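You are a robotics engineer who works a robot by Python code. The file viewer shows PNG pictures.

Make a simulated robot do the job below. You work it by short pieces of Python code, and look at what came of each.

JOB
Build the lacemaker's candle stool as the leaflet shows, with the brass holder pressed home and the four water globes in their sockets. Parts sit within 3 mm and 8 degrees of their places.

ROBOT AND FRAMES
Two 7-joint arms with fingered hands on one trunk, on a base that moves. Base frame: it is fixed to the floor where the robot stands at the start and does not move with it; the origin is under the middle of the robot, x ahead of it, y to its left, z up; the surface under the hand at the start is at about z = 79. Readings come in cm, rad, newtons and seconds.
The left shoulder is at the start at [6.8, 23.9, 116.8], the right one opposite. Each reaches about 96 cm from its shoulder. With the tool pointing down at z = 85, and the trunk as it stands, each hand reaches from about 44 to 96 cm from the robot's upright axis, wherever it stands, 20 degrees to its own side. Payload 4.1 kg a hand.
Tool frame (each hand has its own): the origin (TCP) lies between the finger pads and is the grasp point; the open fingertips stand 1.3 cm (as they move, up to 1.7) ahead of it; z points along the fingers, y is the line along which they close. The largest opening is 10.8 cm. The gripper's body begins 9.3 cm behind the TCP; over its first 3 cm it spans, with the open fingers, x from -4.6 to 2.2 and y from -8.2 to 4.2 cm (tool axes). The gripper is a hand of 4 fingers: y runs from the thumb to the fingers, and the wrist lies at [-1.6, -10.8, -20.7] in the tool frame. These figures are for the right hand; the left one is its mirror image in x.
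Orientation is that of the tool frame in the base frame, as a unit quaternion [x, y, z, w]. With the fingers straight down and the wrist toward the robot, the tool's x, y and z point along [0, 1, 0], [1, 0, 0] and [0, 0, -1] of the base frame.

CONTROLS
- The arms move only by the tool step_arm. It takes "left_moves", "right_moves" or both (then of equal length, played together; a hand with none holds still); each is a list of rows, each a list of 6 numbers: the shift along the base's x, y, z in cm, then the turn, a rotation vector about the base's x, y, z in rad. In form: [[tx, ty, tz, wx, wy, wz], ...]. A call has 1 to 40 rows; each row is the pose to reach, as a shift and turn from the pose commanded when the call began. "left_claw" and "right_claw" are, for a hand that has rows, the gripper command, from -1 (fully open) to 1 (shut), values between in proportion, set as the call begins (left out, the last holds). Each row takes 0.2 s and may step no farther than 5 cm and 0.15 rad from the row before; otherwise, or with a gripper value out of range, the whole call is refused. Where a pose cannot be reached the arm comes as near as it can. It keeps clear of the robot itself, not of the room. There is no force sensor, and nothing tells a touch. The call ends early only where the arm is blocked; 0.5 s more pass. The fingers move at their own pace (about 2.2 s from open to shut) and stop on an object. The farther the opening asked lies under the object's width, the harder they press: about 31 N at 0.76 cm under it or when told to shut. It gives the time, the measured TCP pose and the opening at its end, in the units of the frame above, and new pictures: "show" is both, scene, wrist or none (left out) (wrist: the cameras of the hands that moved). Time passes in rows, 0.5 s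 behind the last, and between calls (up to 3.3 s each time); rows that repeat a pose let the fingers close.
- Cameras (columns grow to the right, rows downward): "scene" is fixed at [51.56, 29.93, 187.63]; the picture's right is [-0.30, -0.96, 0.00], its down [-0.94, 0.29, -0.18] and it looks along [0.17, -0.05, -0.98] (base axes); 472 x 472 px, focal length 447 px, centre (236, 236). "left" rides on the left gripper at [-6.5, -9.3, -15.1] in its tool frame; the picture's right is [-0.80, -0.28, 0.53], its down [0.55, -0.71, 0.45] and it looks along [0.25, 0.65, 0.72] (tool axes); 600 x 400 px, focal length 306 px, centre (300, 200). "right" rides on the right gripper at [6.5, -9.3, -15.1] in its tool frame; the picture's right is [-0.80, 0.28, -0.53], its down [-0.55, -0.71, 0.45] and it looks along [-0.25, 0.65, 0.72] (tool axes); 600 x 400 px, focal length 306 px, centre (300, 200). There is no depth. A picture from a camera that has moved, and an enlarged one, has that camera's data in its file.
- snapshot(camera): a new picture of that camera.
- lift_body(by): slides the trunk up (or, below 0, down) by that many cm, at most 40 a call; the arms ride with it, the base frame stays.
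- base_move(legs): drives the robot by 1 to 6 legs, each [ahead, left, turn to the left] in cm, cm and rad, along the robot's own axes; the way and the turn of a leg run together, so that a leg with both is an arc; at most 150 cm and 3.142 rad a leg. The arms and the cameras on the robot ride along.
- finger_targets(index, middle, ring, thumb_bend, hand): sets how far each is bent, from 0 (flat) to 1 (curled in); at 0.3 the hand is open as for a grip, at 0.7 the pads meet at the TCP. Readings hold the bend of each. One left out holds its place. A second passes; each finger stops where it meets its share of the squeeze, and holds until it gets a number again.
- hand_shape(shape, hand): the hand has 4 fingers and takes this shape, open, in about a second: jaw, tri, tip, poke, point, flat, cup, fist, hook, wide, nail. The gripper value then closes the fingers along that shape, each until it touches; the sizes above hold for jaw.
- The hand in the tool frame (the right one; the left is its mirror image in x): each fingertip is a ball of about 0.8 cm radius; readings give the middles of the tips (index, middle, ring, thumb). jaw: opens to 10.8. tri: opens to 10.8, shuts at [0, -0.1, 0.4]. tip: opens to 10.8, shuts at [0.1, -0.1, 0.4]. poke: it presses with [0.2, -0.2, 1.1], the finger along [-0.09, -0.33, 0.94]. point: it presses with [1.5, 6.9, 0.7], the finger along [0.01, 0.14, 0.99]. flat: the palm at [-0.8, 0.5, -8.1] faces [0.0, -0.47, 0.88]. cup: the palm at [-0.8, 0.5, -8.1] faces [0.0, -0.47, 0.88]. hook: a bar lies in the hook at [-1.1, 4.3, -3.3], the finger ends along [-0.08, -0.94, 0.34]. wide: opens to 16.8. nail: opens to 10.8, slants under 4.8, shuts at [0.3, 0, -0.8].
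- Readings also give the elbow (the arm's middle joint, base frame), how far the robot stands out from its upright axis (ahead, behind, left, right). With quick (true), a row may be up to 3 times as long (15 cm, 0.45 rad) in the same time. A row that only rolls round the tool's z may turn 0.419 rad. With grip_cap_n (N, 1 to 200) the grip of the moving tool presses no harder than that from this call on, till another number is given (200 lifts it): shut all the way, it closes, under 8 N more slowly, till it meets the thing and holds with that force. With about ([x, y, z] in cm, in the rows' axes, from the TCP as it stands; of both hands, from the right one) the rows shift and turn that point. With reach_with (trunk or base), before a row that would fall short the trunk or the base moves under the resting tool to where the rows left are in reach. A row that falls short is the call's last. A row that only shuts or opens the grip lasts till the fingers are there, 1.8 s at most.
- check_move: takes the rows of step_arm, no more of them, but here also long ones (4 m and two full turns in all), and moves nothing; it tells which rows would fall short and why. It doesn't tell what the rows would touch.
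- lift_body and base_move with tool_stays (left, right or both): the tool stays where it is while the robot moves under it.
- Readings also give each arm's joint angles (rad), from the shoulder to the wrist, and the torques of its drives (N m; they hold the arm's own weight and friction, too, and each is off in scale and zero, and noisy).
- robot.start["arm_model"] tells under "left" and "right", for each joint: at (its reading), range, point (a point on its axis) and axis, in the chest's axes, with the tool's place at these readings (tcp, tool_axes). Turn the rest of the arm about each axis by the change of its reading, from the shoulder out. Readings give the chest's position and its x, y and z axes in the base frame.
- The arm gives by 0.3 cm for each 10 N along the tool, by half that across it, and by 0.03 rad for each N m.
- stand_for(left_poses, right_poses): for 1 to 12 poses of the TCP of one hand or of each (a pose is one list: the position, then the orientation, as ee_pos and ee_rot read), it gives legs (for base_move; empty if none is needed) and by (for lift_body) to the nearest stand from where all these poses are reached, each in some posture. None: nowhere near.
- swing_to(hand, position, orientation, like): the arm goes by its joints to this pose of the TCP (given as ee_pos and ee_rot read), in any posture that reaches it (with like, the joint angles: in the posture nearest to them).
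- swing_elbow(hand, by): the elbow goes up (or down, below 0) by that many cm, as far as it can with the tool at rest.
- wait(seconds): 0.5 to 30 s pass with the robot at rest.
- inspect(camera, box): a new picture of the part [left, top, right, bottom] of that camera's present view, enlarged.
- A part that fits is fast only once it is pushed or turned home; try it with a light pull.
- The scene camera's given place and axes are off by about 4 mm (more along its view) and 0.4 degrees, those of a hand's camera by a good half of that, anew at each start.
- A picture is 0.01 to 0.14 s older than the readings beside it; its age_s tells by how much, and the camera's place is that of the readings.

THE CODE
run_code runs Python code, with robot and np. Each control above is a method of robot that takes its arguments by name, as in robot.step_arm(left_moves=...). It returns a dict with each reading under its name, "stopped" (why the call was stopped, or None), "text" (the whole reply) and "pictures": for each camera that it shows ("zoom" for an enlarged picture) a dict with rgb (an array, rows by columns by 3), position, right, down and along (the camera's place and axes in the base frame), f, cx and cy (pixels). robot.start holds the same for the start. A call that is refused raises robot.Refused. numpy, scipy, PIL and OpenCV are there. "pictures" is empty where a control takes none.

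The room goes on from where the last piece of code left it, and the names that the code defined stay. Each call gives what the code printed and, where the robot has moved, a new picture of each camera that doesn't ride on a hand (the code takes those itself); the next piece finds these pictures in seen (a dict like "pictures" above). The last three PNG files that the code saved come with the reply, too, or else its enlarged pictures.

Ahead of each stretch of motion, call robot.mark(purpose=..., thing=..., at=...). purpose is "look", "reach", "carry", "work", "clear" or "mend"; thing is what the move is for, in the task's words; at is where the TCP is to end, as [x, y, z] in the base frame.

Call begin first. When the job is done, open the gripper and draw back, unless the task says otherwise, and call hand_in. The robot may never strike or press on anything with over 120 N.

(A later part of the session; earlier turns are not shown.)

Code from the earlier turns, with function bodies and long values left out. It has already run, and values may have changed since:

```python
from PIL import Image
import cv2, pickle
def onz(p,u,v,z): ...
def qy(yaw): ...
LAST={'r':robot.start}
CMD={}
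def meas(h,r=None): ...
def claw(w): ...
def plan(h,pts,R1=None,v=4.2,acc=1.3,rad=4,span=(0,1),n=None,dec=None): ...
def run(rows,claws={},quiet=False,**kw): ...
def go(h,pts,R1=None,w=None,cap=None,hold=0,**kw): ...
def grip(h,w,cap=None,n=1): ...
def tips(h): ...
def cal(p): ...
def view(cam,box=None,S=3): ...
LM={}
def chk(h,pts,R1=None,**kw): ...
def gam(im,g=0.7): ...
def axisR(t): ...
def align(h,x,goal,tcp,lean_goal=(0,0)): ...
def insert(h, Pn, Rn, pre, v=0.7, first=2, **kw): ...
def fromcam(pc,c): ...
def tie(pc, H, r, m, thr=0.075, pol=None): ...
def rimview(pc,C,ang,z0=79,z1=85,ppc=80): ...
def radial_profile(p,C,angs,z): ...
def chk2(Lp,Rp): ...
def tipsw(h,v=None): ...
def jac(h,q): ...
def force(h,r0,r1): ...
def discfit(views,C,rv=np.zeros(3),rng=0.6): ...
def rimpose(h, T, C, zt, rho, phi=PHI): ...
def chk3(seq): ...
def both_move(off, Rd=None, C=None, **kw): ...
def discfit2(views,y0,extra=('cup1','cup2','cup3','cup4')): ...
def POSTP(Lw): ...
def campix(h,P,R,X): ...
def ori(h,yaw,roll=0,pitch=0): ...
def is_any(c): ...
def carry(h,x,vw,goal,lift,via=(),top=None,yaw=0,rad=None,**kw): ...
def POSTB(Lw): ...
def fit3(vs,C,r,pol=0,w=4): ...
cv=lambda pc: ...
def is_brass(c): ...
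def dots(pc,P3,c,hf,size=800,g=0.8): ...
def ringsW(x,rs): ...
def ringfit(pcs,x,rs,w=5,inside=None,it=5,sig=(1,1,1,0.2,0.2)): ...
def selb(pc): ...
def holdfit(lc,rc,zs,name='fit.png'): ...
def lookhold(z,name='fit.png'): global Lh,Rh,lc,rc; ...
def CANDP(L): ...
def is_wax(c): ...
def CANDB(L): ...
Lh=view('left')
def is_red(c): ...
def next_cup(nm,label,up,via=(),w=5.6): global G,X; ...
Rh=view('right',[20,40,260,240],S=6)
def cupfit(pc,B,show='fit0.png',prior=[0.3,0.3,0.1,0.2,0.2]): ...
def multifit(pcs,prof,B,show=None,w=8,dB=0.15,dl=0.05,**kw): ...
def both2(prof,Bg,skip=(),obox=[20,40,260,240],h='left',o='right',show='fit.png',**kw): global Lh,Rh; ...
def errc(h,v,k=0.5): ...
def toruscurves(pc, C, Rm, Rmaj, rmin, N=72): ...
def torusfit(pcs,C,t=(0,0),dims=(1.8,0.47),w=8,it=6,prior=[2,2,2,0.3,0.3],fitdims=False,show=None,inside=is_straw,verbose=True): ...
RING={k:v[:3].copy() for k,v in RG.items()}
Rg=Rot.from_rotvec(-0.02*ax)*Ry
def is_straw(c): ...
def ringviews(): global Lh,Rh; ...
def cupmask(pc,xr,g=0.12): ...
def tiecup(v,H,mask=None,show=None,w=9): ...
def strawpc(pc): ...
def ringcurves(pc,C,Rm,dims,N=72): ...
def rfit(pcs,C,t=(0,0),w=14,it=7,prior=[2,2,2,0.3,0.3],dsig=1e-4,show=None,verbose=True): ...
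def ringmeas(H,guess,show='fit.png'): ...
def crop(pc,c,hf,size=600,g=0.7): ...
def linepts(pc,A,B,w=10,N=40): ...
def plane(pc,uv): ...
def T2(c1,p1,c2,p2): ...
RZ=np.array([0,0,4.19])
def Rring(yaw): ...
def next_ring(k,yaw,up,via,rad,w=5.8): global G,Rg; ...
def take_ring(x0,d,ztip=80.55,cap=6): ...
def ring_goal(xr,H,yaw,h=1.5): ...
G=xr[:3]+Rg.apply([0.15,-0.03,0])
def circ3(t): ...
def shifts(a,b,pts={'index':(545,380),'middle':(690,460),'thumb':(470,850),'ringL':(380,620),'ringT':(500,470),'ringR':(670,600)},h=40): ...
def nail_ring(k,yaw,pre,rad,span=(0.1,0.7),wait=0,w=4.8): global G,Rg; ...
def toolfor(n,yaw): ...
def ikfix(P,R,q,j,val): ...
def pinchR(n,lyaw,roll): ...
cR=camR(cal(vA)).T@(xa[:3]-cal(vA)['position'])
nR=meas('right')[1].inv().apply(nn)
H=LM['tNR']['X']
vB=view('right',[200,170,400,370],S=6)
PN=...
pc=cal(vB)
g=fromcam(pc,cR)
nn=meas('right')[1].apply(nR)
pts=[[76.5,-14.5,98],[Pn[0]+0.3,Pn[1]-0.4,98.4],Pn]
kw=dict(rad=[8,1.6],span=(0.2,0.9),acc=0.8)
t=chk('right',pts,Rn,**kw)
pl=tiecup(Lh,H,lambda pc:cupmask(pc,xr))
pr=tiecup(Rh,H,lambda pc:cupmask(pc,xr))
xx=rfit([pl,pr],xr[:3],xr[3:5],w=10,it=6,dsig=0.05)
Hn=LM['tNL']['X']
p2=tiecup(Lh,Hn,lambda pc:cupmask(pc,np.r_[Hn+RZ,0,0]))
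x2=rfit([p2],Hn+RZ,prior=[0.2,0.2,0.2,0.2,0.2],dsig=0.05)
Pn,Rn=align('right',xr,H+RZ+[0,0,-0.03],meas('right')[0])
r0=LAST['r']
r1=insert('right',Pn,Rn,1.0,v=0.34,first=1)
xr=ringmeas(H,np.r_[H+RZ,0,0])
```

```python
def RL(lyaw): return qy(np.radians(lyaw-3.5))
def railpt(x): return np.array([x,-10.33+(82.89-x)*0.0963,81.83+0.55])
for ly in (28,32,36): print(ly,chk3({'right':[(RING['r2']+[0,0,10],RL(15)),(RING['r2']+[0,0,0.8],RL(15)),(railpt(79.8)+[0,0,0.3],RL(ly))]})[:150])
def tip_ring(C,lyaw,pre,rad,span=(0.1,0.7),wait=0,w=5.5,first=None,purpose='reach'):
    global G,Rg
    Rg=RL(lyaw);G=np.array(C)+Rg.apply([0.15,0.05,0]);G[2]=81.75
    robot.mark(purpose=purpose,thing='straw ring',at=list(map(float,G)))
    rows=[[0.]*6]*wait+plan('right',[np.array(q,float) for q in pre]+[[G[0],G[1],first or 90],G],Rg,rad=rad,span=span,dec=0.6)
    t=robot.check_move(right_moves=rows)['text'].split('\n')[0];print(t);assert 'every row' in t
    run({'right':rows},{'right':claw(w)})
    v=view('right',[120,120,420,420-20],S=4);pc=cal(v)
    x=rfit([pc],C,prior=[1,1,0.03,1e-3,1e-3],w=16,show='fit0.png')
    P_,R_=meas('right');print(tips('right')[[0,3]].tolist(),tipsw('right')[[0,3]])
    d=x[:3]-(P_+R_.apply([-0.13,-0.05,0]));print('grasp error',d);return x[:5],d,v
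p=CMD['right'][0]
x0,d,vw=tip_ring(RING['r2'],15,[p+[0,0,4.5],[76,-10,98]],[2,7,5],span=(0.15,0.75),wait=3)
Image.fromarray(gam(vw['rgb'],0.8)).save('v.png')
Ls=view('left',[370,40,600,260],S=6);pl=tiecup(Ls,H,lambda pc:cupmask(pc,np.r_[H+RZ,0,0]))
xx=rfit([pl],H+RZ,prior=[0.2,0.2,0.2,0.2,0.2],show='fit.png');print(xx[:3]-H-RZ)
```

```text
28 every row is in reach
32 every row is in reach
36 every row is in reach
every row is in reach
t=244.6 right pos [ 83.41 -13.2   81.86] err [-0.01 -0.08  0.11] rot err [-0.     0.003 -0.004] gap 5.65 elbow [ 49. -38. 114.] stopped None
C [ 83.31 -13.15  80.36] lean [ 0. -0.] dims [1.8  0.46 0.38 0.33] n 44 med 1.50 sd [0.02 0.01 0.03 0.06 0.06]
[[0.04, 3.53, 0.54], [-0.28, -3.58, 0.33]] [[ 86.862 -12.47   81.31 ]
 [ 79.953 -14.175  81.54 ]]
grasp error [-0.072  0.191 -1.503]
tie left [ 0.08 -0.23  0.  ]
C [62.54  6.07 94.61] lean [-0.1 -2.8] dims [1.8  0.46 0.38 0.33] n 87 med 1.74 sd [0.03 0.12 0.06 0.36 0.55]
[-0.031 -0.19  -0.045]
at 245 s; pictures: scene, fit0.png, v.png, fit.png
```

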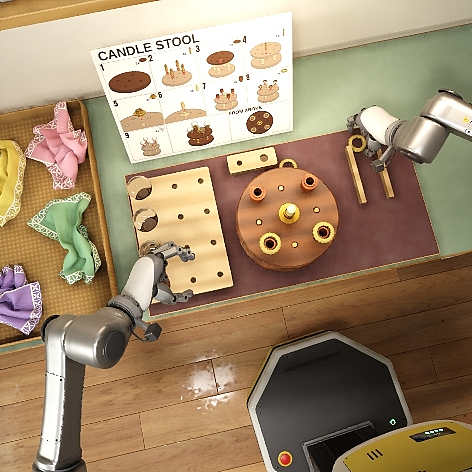

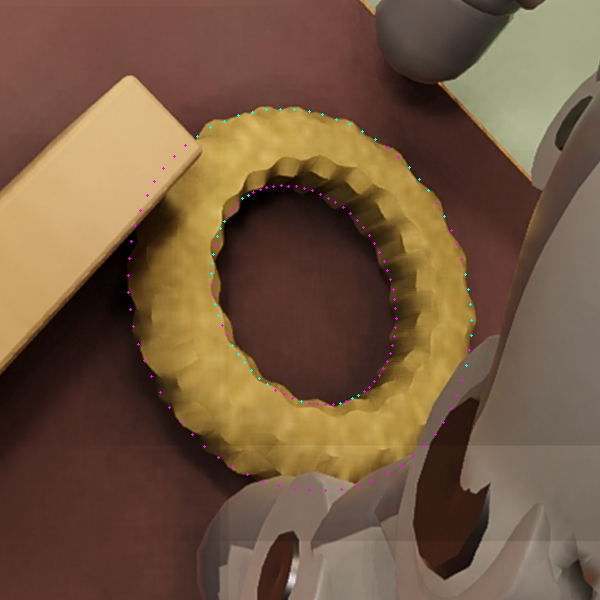

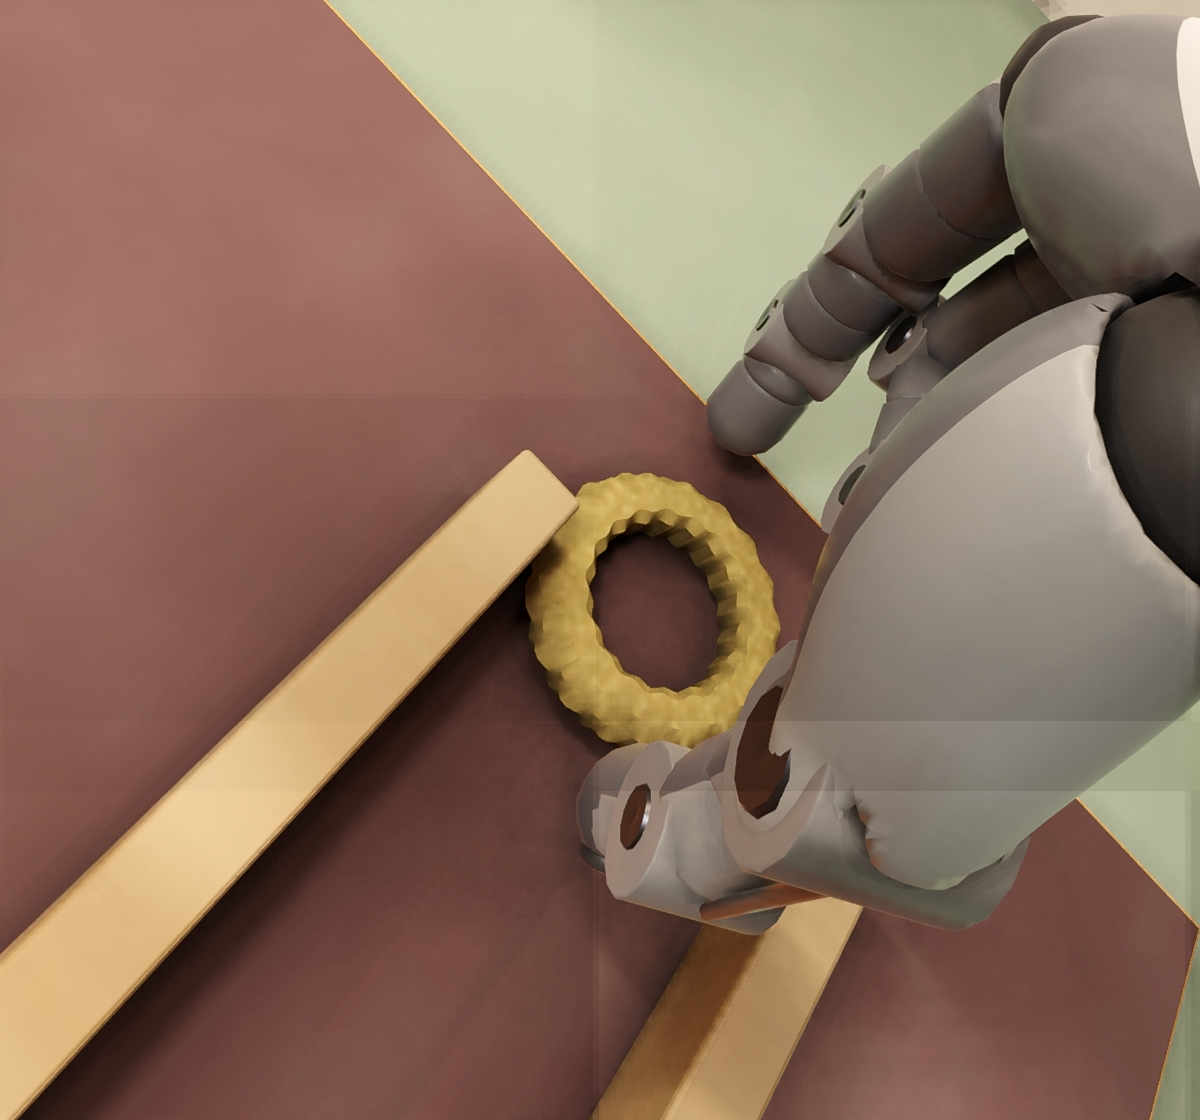

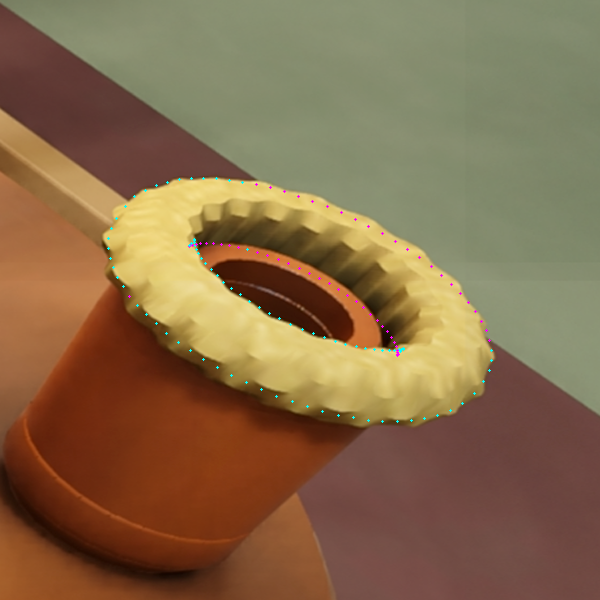

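```python
pc=cal(vw);print([np.round(onz(pc,a,b,81.83),2).tolist() for a,b in [(527,449),(580,505),(0,953),(20,1110)]],railpt(82.89),railpt(75))
r0=LAST['r'];p=CMD['right'][0]
r1=go('right',[[p[0]+d[0],p[1]+d[1]*0.7,81.1]],n=2);print(force('right',r0,r1),tipsw('right')[[0,3],2])
r2=grip('right',0,5,n=1);print(force('right',r0,r2),tips('right')[[0,3]].tolist(),tipsw('right')[[0,3]])
vA=view('right',[200,170,400,370],S=6);pc=cal(vA)
xr=rfit([pc],x0[:3]+Rg.apply([0,-0.2,0]),prior=[1,1,0.03,0.01,0.01],w=16,it=7,show='fit0.png')[:5]
P_,R_=meas('right');print(R_.inv().apply(xr[:3]-P_))
```

```text
[[82.95, -9.73, 81.83], [82.84, -10.87, 81.83], [74.43, -8.87, 81.83], [73.58, -10.02, 81.83]] [ 82.89 -10.33  82.38] [75.   -9.57 82.38]
t=245.9 right pos [ 83.24 -12.94  81.14] err [-0.11  0.04  0.04] rot err [-0.001 -0.002 -0.004] gap 5.65 elbow [ 49. -37. 114.] stopped None
[-2.115 -0.164 -2.786] [80.814 80.806]
t=246.6 right pos [ 83.35 -12.97  81.22] err [0.   0.01 0.12] rot err [ 0.    -0.003 -0.004] gap 4.74 elbow [ 49. -37. 114.] stopped None
[-4.733 -1.665 -1.32 ] [[0.02, 3.12, 0.51], [-0.37, -3.13, 0.3]] [[ 86.407 -12.34   80.719]
 [ 80.354 -13.945  80.911]]
C [ 83.41 -13.2   80.35] lean [ 0.5 -0.1] dims [1.8  0.46 0.38 0.33] n 26 med 1.82 sd [0.02 0.01 0.03 0.46 0.49]
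[-0.242  0.012  0.871]
at 247 s; pictures: scene, fit0.png
```

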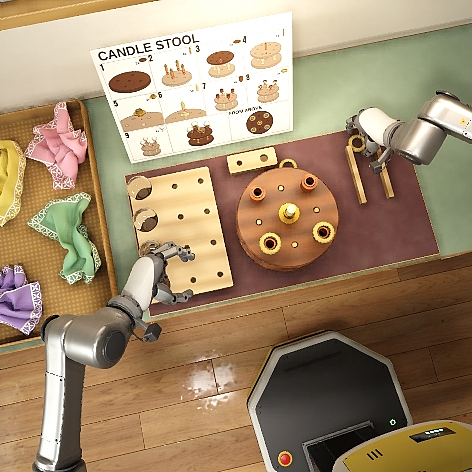

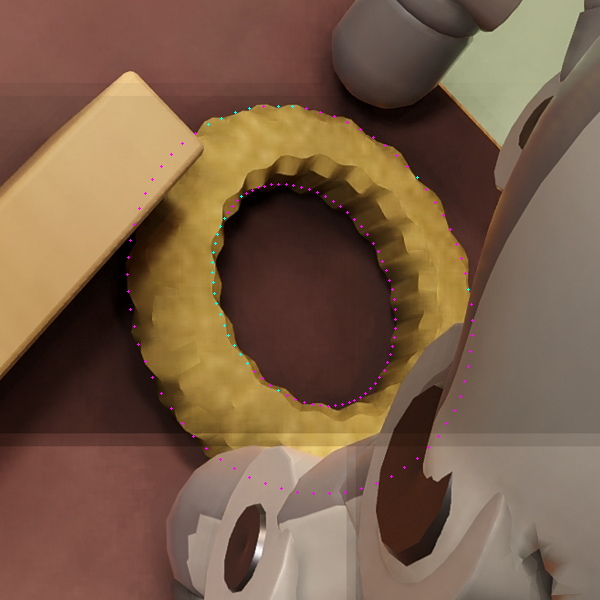

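```python
r2=run({'right':[[0,0,0.1,0,0,0]]*4},{'right':1.0},grip_cap_n=6);print(force('right',r0,r2),tips('right')[[0,3]].tolist(),tipsw('right')[[0,3]])
vA=view('right',[200,170,400,370],S=6);pc=cal(vA)
xr=rfit([pc],x0[:3]+Rg.apply([0,-0.2,0]),prior=[1,1,0.03,0.01,0.01],w=16,it=7,show='fit0.png')[:5]
P_,R_=meas('right');print(R_.inv().apply(xr[:3]-P_))
```

```text
t=247.9 right pos [ 83.16 -13.    81.38] err [-0.19 -0.02  0.18] rot err [-0.    -0.    -0.004] gap 3.28 elbow [ 49. -38. 114.] stopped None
[-0.93  -0.3   -3.274] [[-0.11, 2.48, 0.45], [-0.22, -2.71, 0.33]] [[ 85.614 -12.623  80.93 ]
 [ 80.545 -13.746  81.05 ]]
C [ 83.29 -13.24  80.35] lean [ 0.7 -0.1] dims [1.8  0.46 0.38 0.33] n 25 med 2.22 sd [0.02 0.01 0.03 0.47 0.49]
[-0.261  0.084  1.034]
at 248 s; pictures: scene, fit0.png
```

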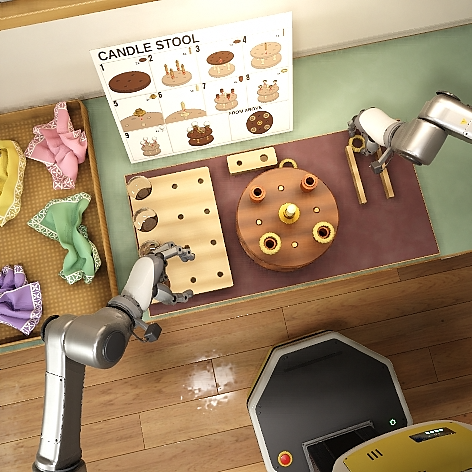

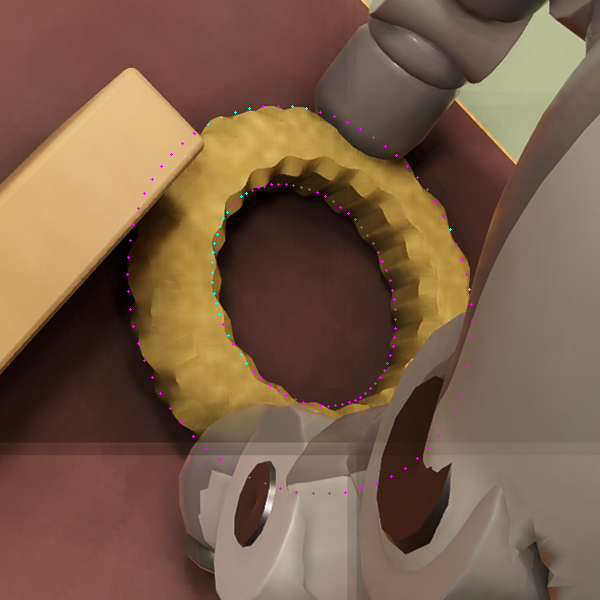

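```python
robot.mark(purpose='mend',thing='straw ring',at=[83.3,-13.05,81.1])
run({'right':[[0,0,0,0,0,0],[0.05,-0.05,-0.06,0,0,0],[0.08,-0.08,-0.12,0,0,0]]},{'right':claw(4.9)},grip_cap_n=12)
r2=grip('right',3.95,12,n=1);print(force('right',r0,r2),tips('right')[[0,3]].tolist(),tipsw('right')[[0,3]])
vP=vA;vA=view('right',[200,170,400,370],S=6);pc=cal(vA)
xr=rfit([pc],xr[:3],prior=[1,1,0.03,0.01,0.01],w=16,it=7)[:5]
P_,R_=meas('right');print(R_.inv().apply(xr[:3]-P_))
Image.fromarray(np.hstack([gam(vP['rgb'][250:950,300:900],0.8),gam(vA['rgb'][250:950,300:900],0.8)])).save('v.png')
```

```text
t=249.8 right pos [ 83.34 -13.13  81.21] err [-0.09 -0.07  0.13] rot err [ 0.002 -0.001 -0.004] gap 5.06 elbow [ 49. -37. 114.] stopped None
t=250.5 right pos [ 83.33 -13.15  81.22] err [-0.1  -0.09  0.14] rot err [-0.    -0.    -0.005] gap 3.93 elbow [ 49. -37. 114.] stopped None
[-4.167 -0.937 -1.504] [[0.08, 2.73, 0.39], [-0.2, -2.48, 0.3]] [[ 85.993 -12.541  80.83 ]
 [ 80.936 -13.828  80.92 ]]
C [ 83.58 -13.14  80.34] lean [ 0.6 -0.1] dims [1.8  0.46 0.38 0.33] n 25 med 2.11 sd [0.02 0.01 0.03 0.47 0.5 ]
[-0.042  0.243  0.883]
at 251 s; pictures: scene, v.png
```

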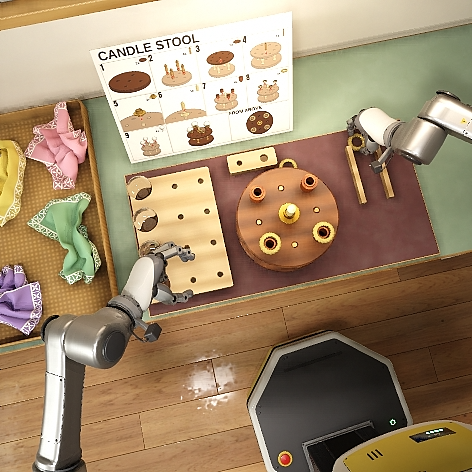

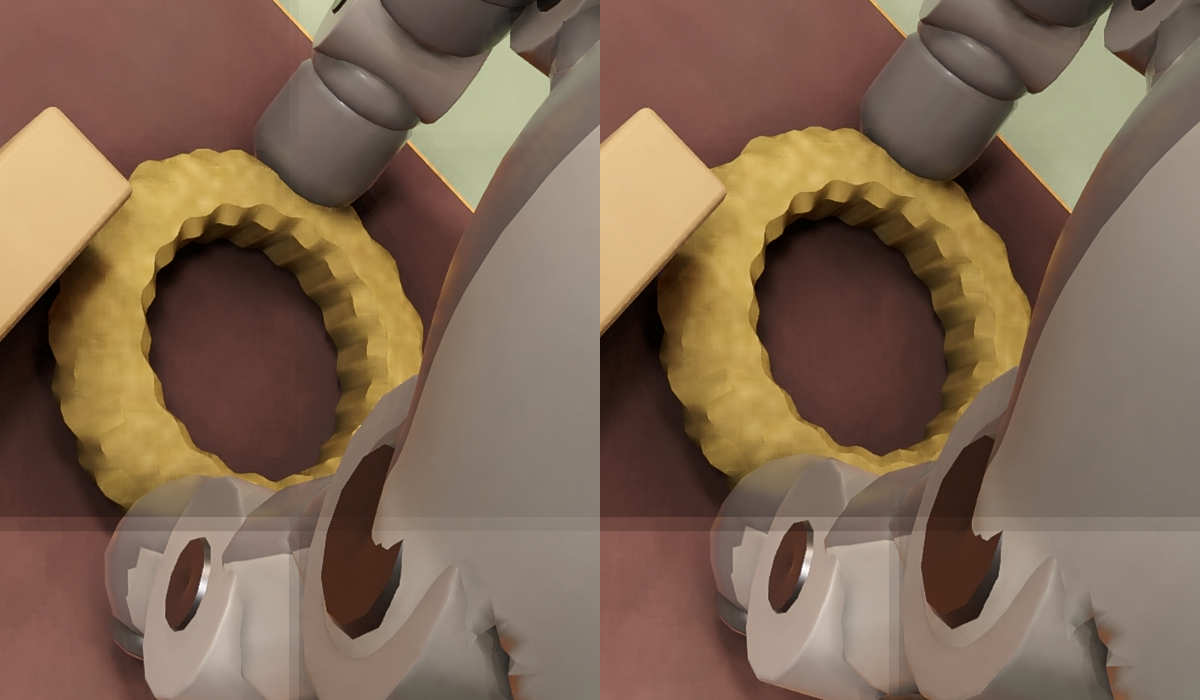

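```python
def to_rail(xr,xrail=79.8,ly=32,zs=(0.7,1.6,2.5,2.75,2.6,2.25,2.0),us=(0,0,0.12,0.5,0.88,1,1)):
    P_,R_=meas('right');c=R_.inv().apply(xr[:3]-P_);Rn=RL(ly);goal=railpt(xrail)+[0,0.03,0]
    p,R0_=CMD['right'];Pn=goal-Rn.apply(c);dd=Pn-p;rv=(Rn*R0_.inv()).as_rotvec();N=len(zs)
    robot.mark(purpose='carry',thing='straw ring',at=list(map(float,Pn)))
    ra=np.clip((np.arange(1,N+1)-1)/(N-2),0,1)
    rows=[[float(dd[0]*u_),float(dd[1]*u_),float(z_+81.17-p[2])]+list(map(float,rv*a_)) for z_,u_,a_ in zip(zs,us,ra)]
    r=run({'right':rows});print(tips('right')[[0,3]].tolist())
    v=view('right',[200,170,400,370],S=6);pc=cal(v);P_,R_=meas('right')
    x=rfit([pc],P_+R_.apply(c),prior=[1,1,0.1,0.05,0.05],w=18,it=8,show='fit0.png')[:5];print('in hand',R_.inv().apply(x[:3]-P_),'off rail',x[1]-railpt(x[0])[1]);return x,v
xr,vB=to_rail(xr)
Image.fromarray(gam(vB['rgb'],0.8)).save('v.png')
```

```text
t=253.0 right pos [ 79.52 -10.15  83.2 ] err [-0.05 -0.07  0.03] rot err [-0.001  0.005 -0.002] gap 4.04 elbow [ 48. -39. 114.] stopped None
[[-0.02, 2.84, 0.38], [-0.24, -2.77, 0.31]]
C [80.41 -9.46 82.32] lean [-0.2 -0.1] dims [1.8  0.46 0.38 0.33] n 5 med 1.02 sd [0.16 0.08 0.1  2.84 2.84]
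in hand [0.183 1.119 0.873] off rail 0.6338366381867733
at 253 s; pictures: scene, fit0.png, v.png
```

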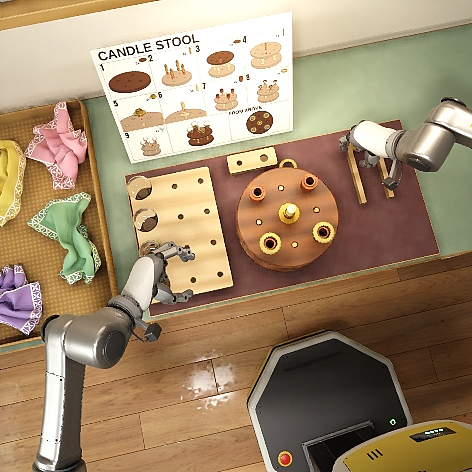

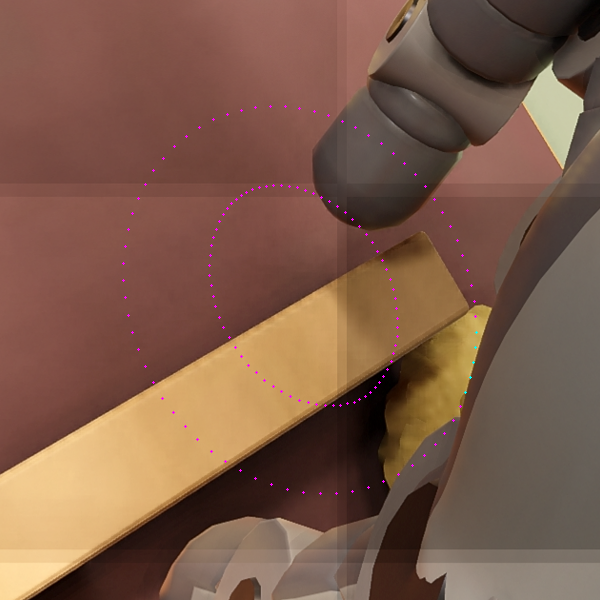

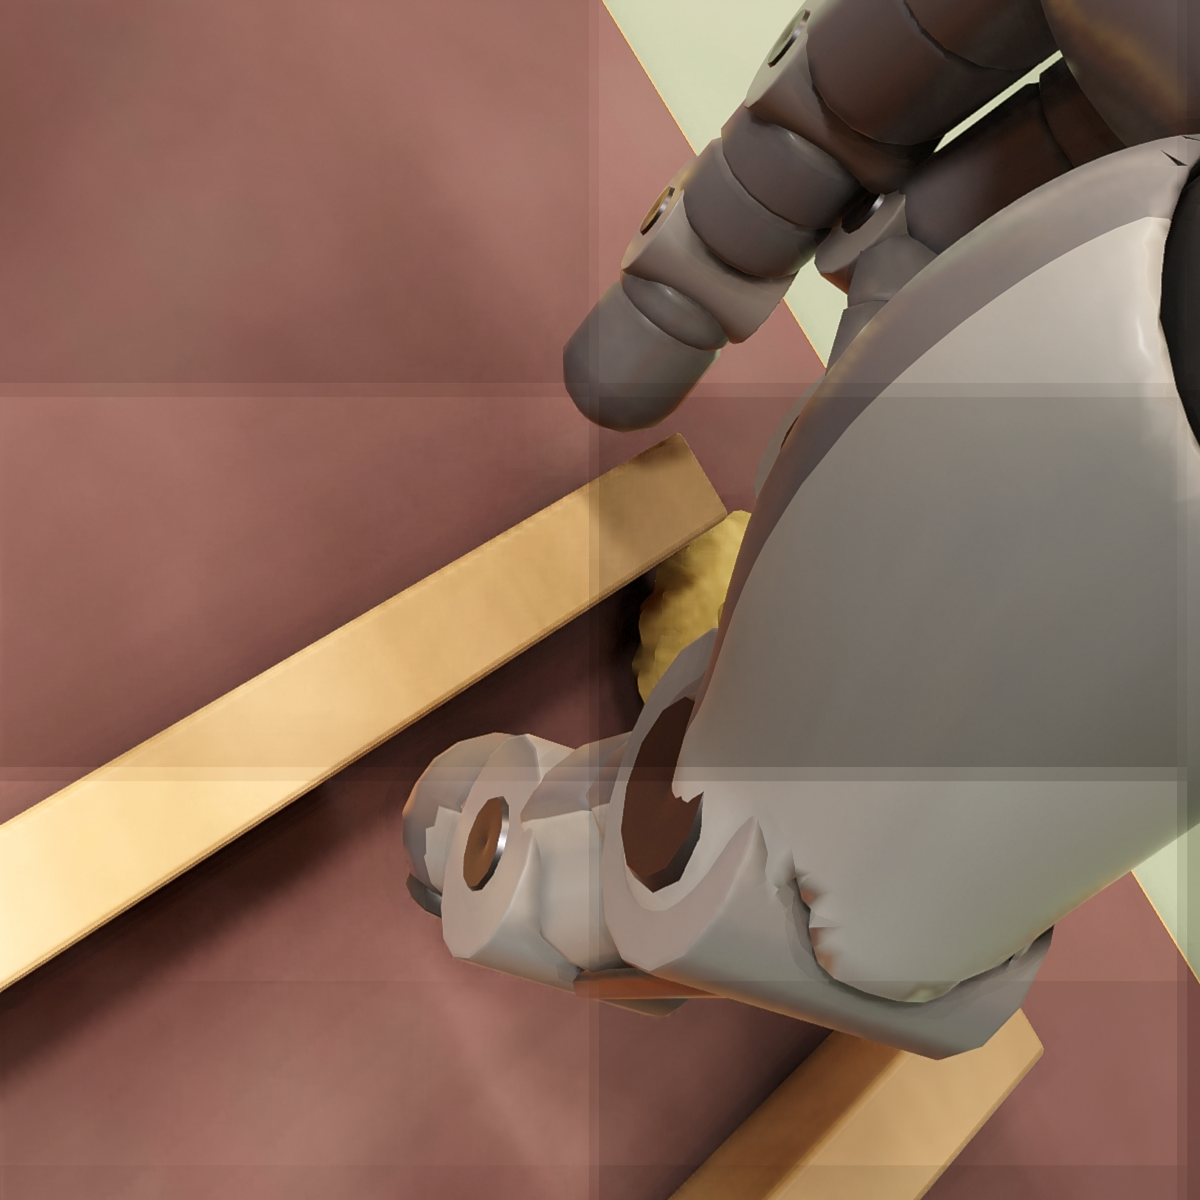

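```python
p=CMD['right'][0]
x0,d,vw=tip_ring([83.5,-13.15,80.36],15,[p+[0,0,1.2]],[0.8,1.5],span=(0.1,0.8),w=5.3,first=84.4,purpose='mend')
```

```text
every row is in reach
t=254.7 right pos [ 83.45 -13.1   81.8 ] err [-0.07 -0.11  0.05] rot err [0.003 0.    0.   ] gap 5.09 elbow [ 49. -37. 114.] stopped None
C [ 83.37 -13.22  80.35] lean [ 0. -0.] dims [1.8  0.46 0.38 0.33] n 42 med 1.38 sd [0.02 0.01 0.03 0.06 0.06]
[[0.01, 3.4, 0.4], [-0.29, -3.54, 0.29]] [[ 86.779 -12.41   81.401]
 [ 80.039 -14.09   81.508]]
grasp error [-0.054  0.021 -1.454]
at 255 s; pictures: scene, fit0.png
```

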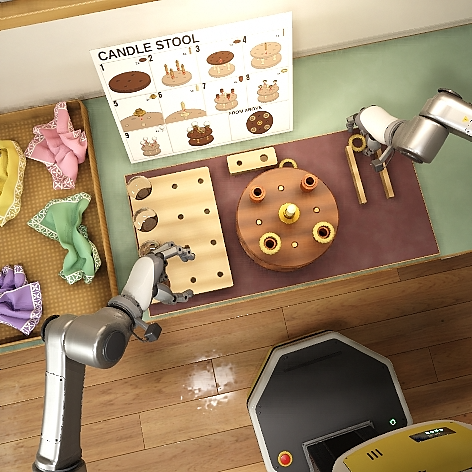

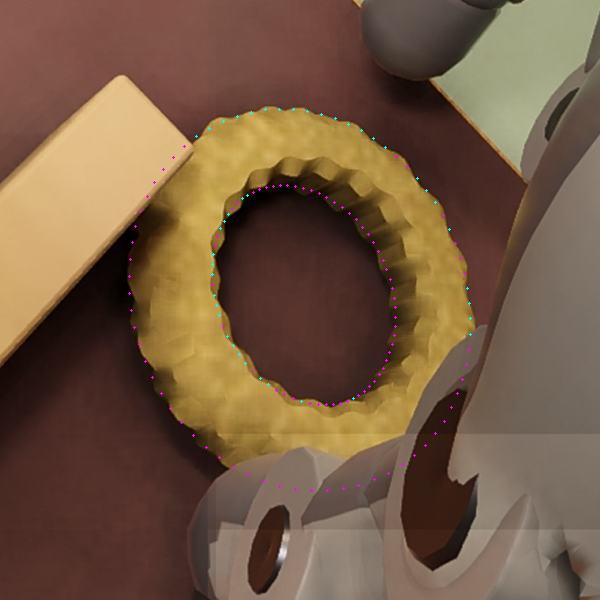

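```python
r0=LAST['r'];p=CMD['right'][0]
r1=go('right',[[p[0]+d[0],p[1]+d[1],81.1]],n=2);print(force('right',r0,r1),tipsw('right')[[0,3],2])
r2=grip('right',0,8,n=1);print(force('right',r0,r2),tips('right')[[0,3]].tolist(),tipsw('right')[[0,3]])
vP=vA;vA=view('right',[200,170,400,370],S=6);pc=cal(vA)
xr=rfit([pc],x0[:3],prior=[1,1,0.03,0.01,0.01],w=24,it=9)[:5]
P_,R_=meas('right');print(R_.inv().apply(xr[:3]-P_))
PT_={'index':(640,350),'thumbj':(490,830),'ringL':(420,560),'ringT':(520,430)}
print(shifts(vB,vA,PT_))
Image.fromarray(np.hstack([gam(vP['rgb'][250:950,300:900],0.8),gam(vA['rgb'][250:950,300:900],0.8)])).save('v.png')
```

```text
t=255.6 right pos [ 83.41 -12.94  81.14] err [-0.06  0.03  0.04] rot err [ 0.004 -0.001  0.   ] gap 5.09 elbow [ 49. -38. 114.] stopped None
[-2.088 -0.617 -0.663] [80.746 80.842]
t=256.3 right pos [ 83.4  -12.96  81.16] err [-0.07  0.01  0.06] rot err [ 0.004 -0.001  0.   ] gap 4.24 elbow [ 49. -38. 114.] stopped None
[ 0.904  1.445 -3.598] [[-0.01, 2.84, 0.42], [-0.2, -2.9, 0.32]] [[ 86.185 -12.401  80.745]
 [ 80.599 -13.734  80.834]]
C [ 83.63 -13.24  80.34] lean [ 0.5 -0.1] dims [1.8  0.46 0.38 0.33] n 24 med 2.41 sd [0.02 0.01 0.03 0.46 0.51]
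[-0.322  0.166  0.822]
{'index': (2, -2, 0.94), 'thumbj': (-4, 20, 0.96), 'ringL': (-42, 34, 0.43), 'ringT': (29, 29, 0.69)}
at 256 s; pictures: scene, v.png
```

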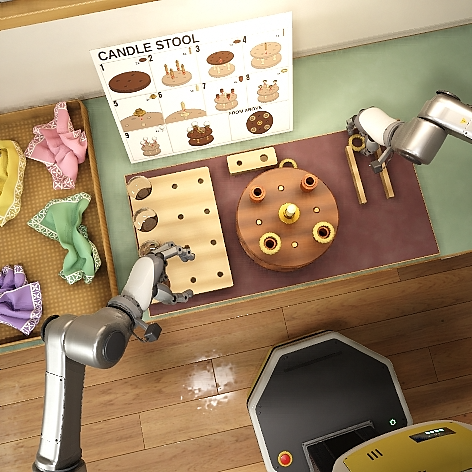

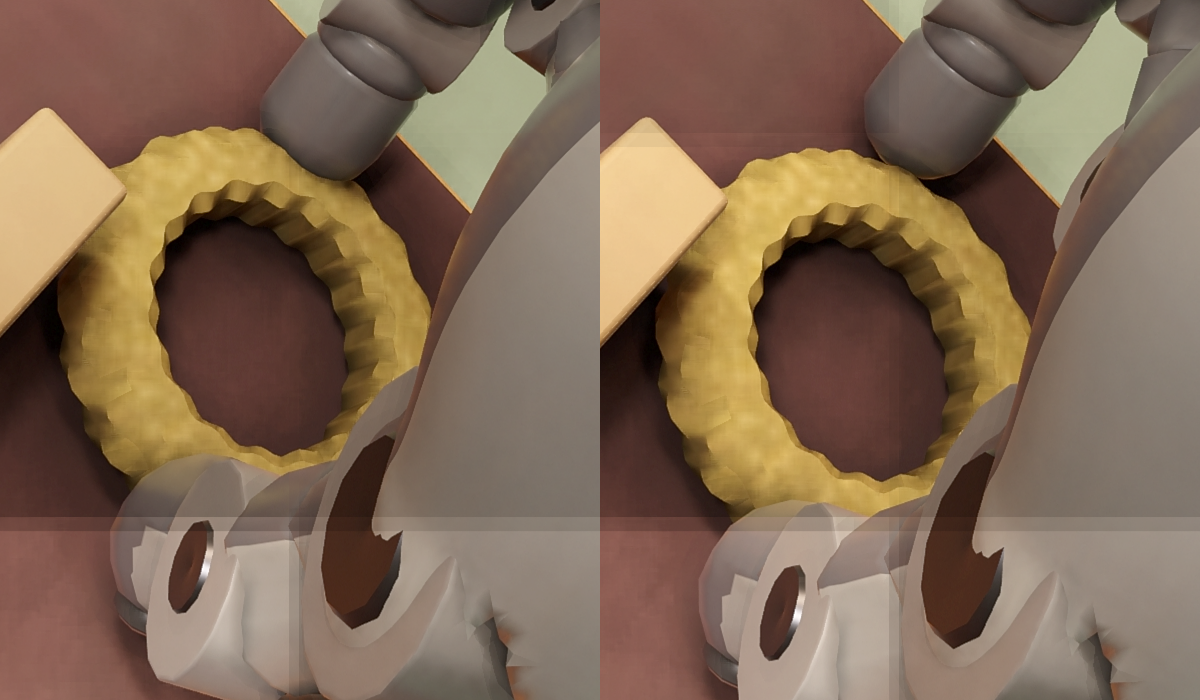

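```python
xr[:3]=P_+R_.apply([-0.15,0.0,0.82])
_run=run
def to_rail(xr,xrail=79.8,ly=32,zs=(0.45,1.4,2.45,2.7,2.55,2.2,1.97),us=(0,0,0.12,0.5,0.88,1,1),cap=6):
    P_,R_=meas('right');c=R_.inv().apply(xr[:3]-P_);Rn=RL(ly);goal=railpt(xrail)+[0,0.05,0]
    p,R0_=CMD['right'];Pn=goal-Rn.apply(c);dd=Pn-p;rv=(Rn*R0_.inv()).as_rotvec();N=len(zs)
    robot.mark(purpose='carry',thing='straw ring',at=list(map(float,Pn)))
    ra=np.clip((np.arange(1,N+1)-1)/(N-2),0,1)
    rows=[[float(dd[0]*u_),float(dd[1]*u_),float(z_+81.15-p[2])]+list(map(float,rv*a_)) for z_,u_,a_ in zip(zs,us,ra)]
    r=run({'right':rows},grip_cap_n=cap);print(tips('right')[[0,3]].tolist())
    v=view('right',[200,170,400,370],S=6);pc=cal(v);P_,R_=meas('right')
    x=rfit([pc],P_+R_.apply(c),prior=[1,1,0.1,0.05,0.05],w=18,it=8,show='fit0.png')[:5];print('in hand',R_.inv().apply(x[:3]-P_),'off rail',x[1]-railpt(x[0])[1]);return x,v
xr,vB=to_rail(xr)
Image.fromarray(gam(vB['rgb'],0.8)).save('v.png')
```

```text
t=258.3 right pos [79.66 -9.95 83.22] err [-0.07 -0.1   0.1 ] rot err [-0.001  0.003 -0.004] gap 0.88 elbow [ 48. -39. 114.] stopped None
[[0.12, 1.29, 0.49], [0.07, -1.5, 0.31]]
C [ 79.73 -10.08  82.4 ] lean [0. 0.] dims [1.8  0.46 0.38 0.33] n 0 med nan sd [1.   1.   0.1  2.85 2.85]
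in hand [-0.15 -0.    0.82] off rail -0.05712925536681901
at 258 s; pictures: scene, fit0.png, v.png
```

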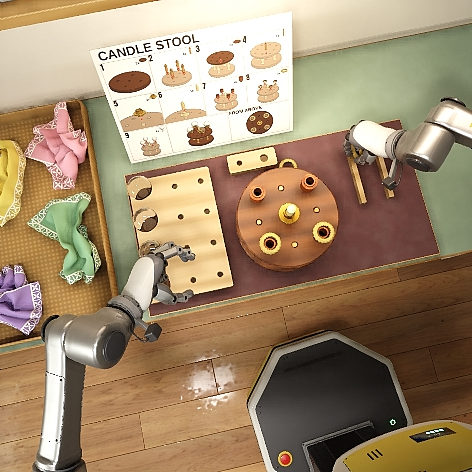

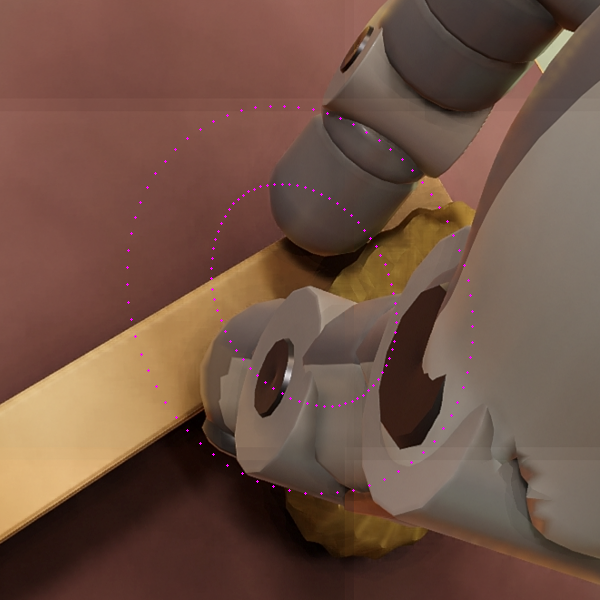

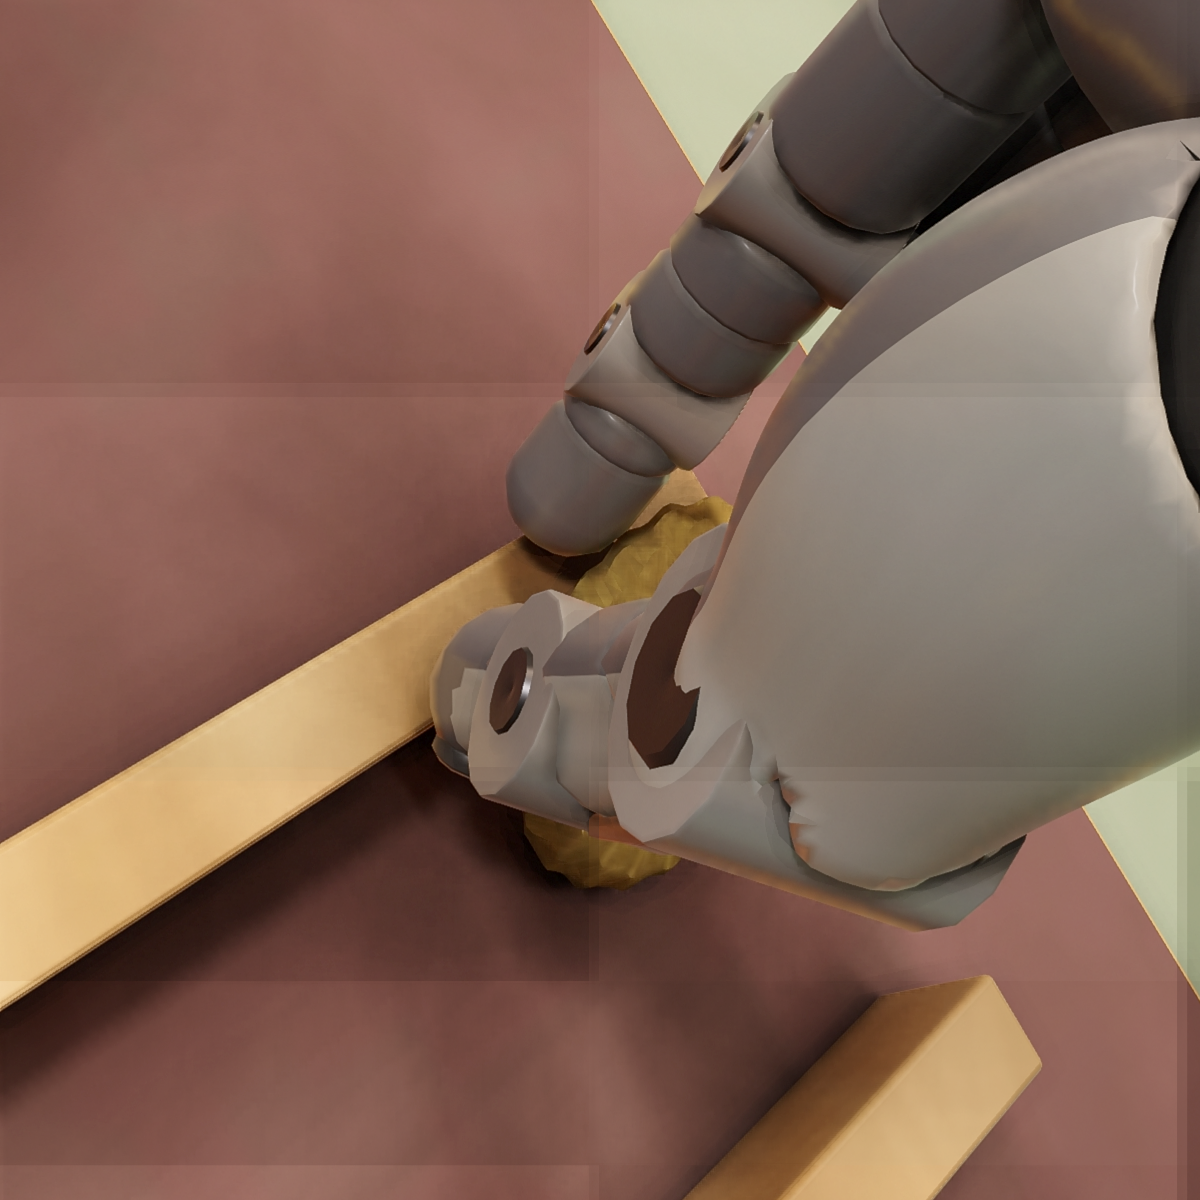

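```python
Sv2=view('scene',[325,110,405,190],S=6);S2=cal(Sv2)
C0=np.array([81.2,-11.7,81.4]);t0=np.radians(40)*np.array([-0.097,-0.995])
xb=rfit([cal(vB),S2],C0,t0,prior=[1,0.5,0.1,0.1,0.15],w=24,it=9,show='fit.png')[:5]
Image.fromarray(cv2.resize(Sv2['rgb'],None,fx=2,fy=2,interpolation=cv2.INTER_CUBIC)).save('s.png')
```

```text
C [ 81.23 -11.72  81.4 ] lean [ -3.8 -39.9] dims [1.8  0.46 0.38 0.33] n 1 med 0.02 sd [0.81 0.34 0.1  5.63 8.26]
at 258 s; pictures: fit.png, s.png
```

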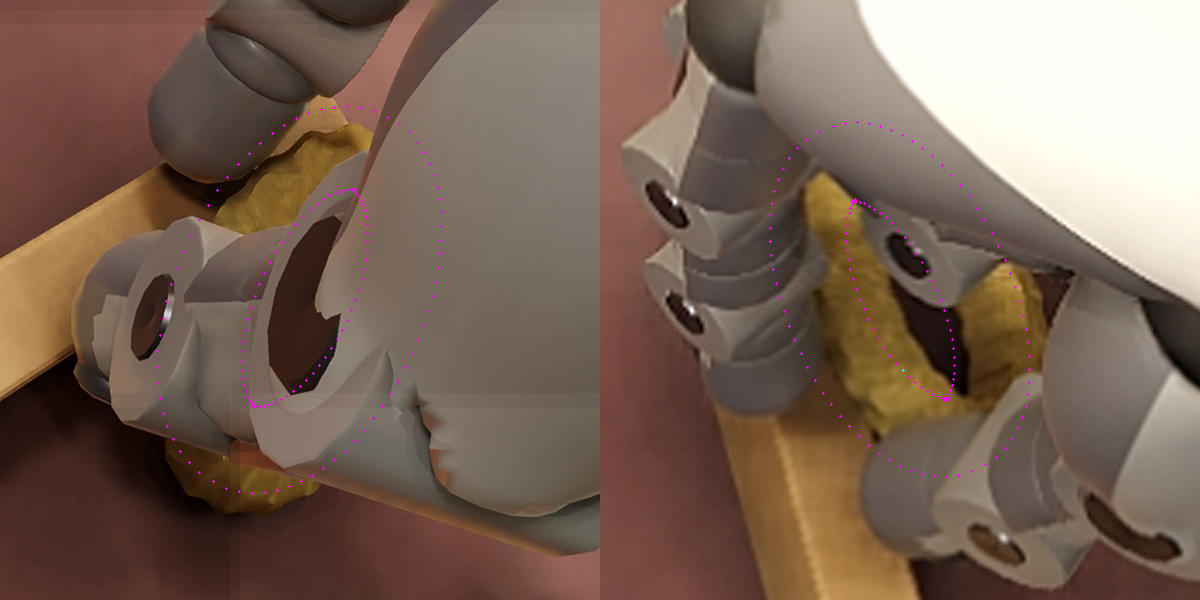

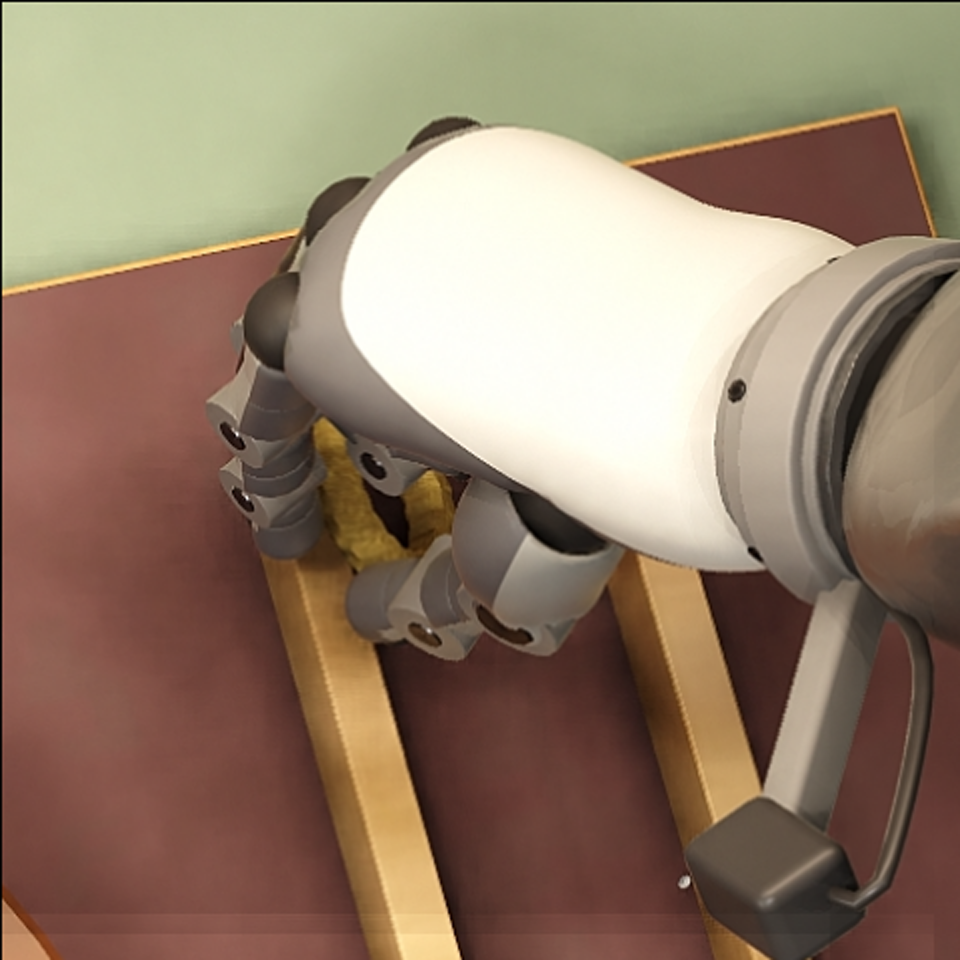

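```python
C0=np.array([81.2,-12.1,81.4]);n=axisR(t0)[:,2]
RA=pinchR(n,-5.6,27);GA=C0-RA.apply([-0.1,0,0.3]);Hh=GA-3.0*RA.apply([0,0,1])
robot.mark(purpose='mend',thing='straw ring',at=list(map(float,GA)))
p=CMD['right'][0];pts=[p+[0,0,1.5],Hh];kw=dict(rad=1.0,span=(0.12,1),n=11)
t=chk('right',pts,RA,**kw);print(t,chk3({'right':[(Hh,RA),(GA,RA)]}));assert 'every row' in t
run({'right':[[0,0,0.6,0,0,0]]})
go('right',pts,RA,w=5.7,**kw)
Sv2=view('scene',[325,110,405,190],S=6);S2=cal(Sv2);Rv2=view('right',[140,150,380,390],S=5);R2c=cal(Rv2)
xb=rfit([R2c,S2],C0,t0,prior=[1,1,0.1,0.2,0.2],w=30,it=10,show='fit.png')[:5]
Image.fromarray(gam(Rv2['rgb'],0.8)).save('r.png')
```

```text
every row is in reach every row is in reach
t=259.1 right pos [79.82 -9.87 83.76] err [ 0.09 -0.02  0.04] rot err [-0.001  0.003 -0.004] gap 0.0 elbow [ 48. -39. 115.] stopped None
t=263.1 right pos [ 80.9  -13.61  84.47] err [-0.17 -0.11  0.08] rot err [ 0.003  0.002 -0.001] gap 5.73 elbow [ 44. -43. 112.] stopped None
C [ 80.85 -11.98  81.51] lean [ -2.4 -42.7] dims [1.8  0.46 0.38 0.33] n 153 med 1.15 sd [0.02 0.01 0.03 0.56 0.56]
at 263 s; pictures: scene, fit.png, r.png
```

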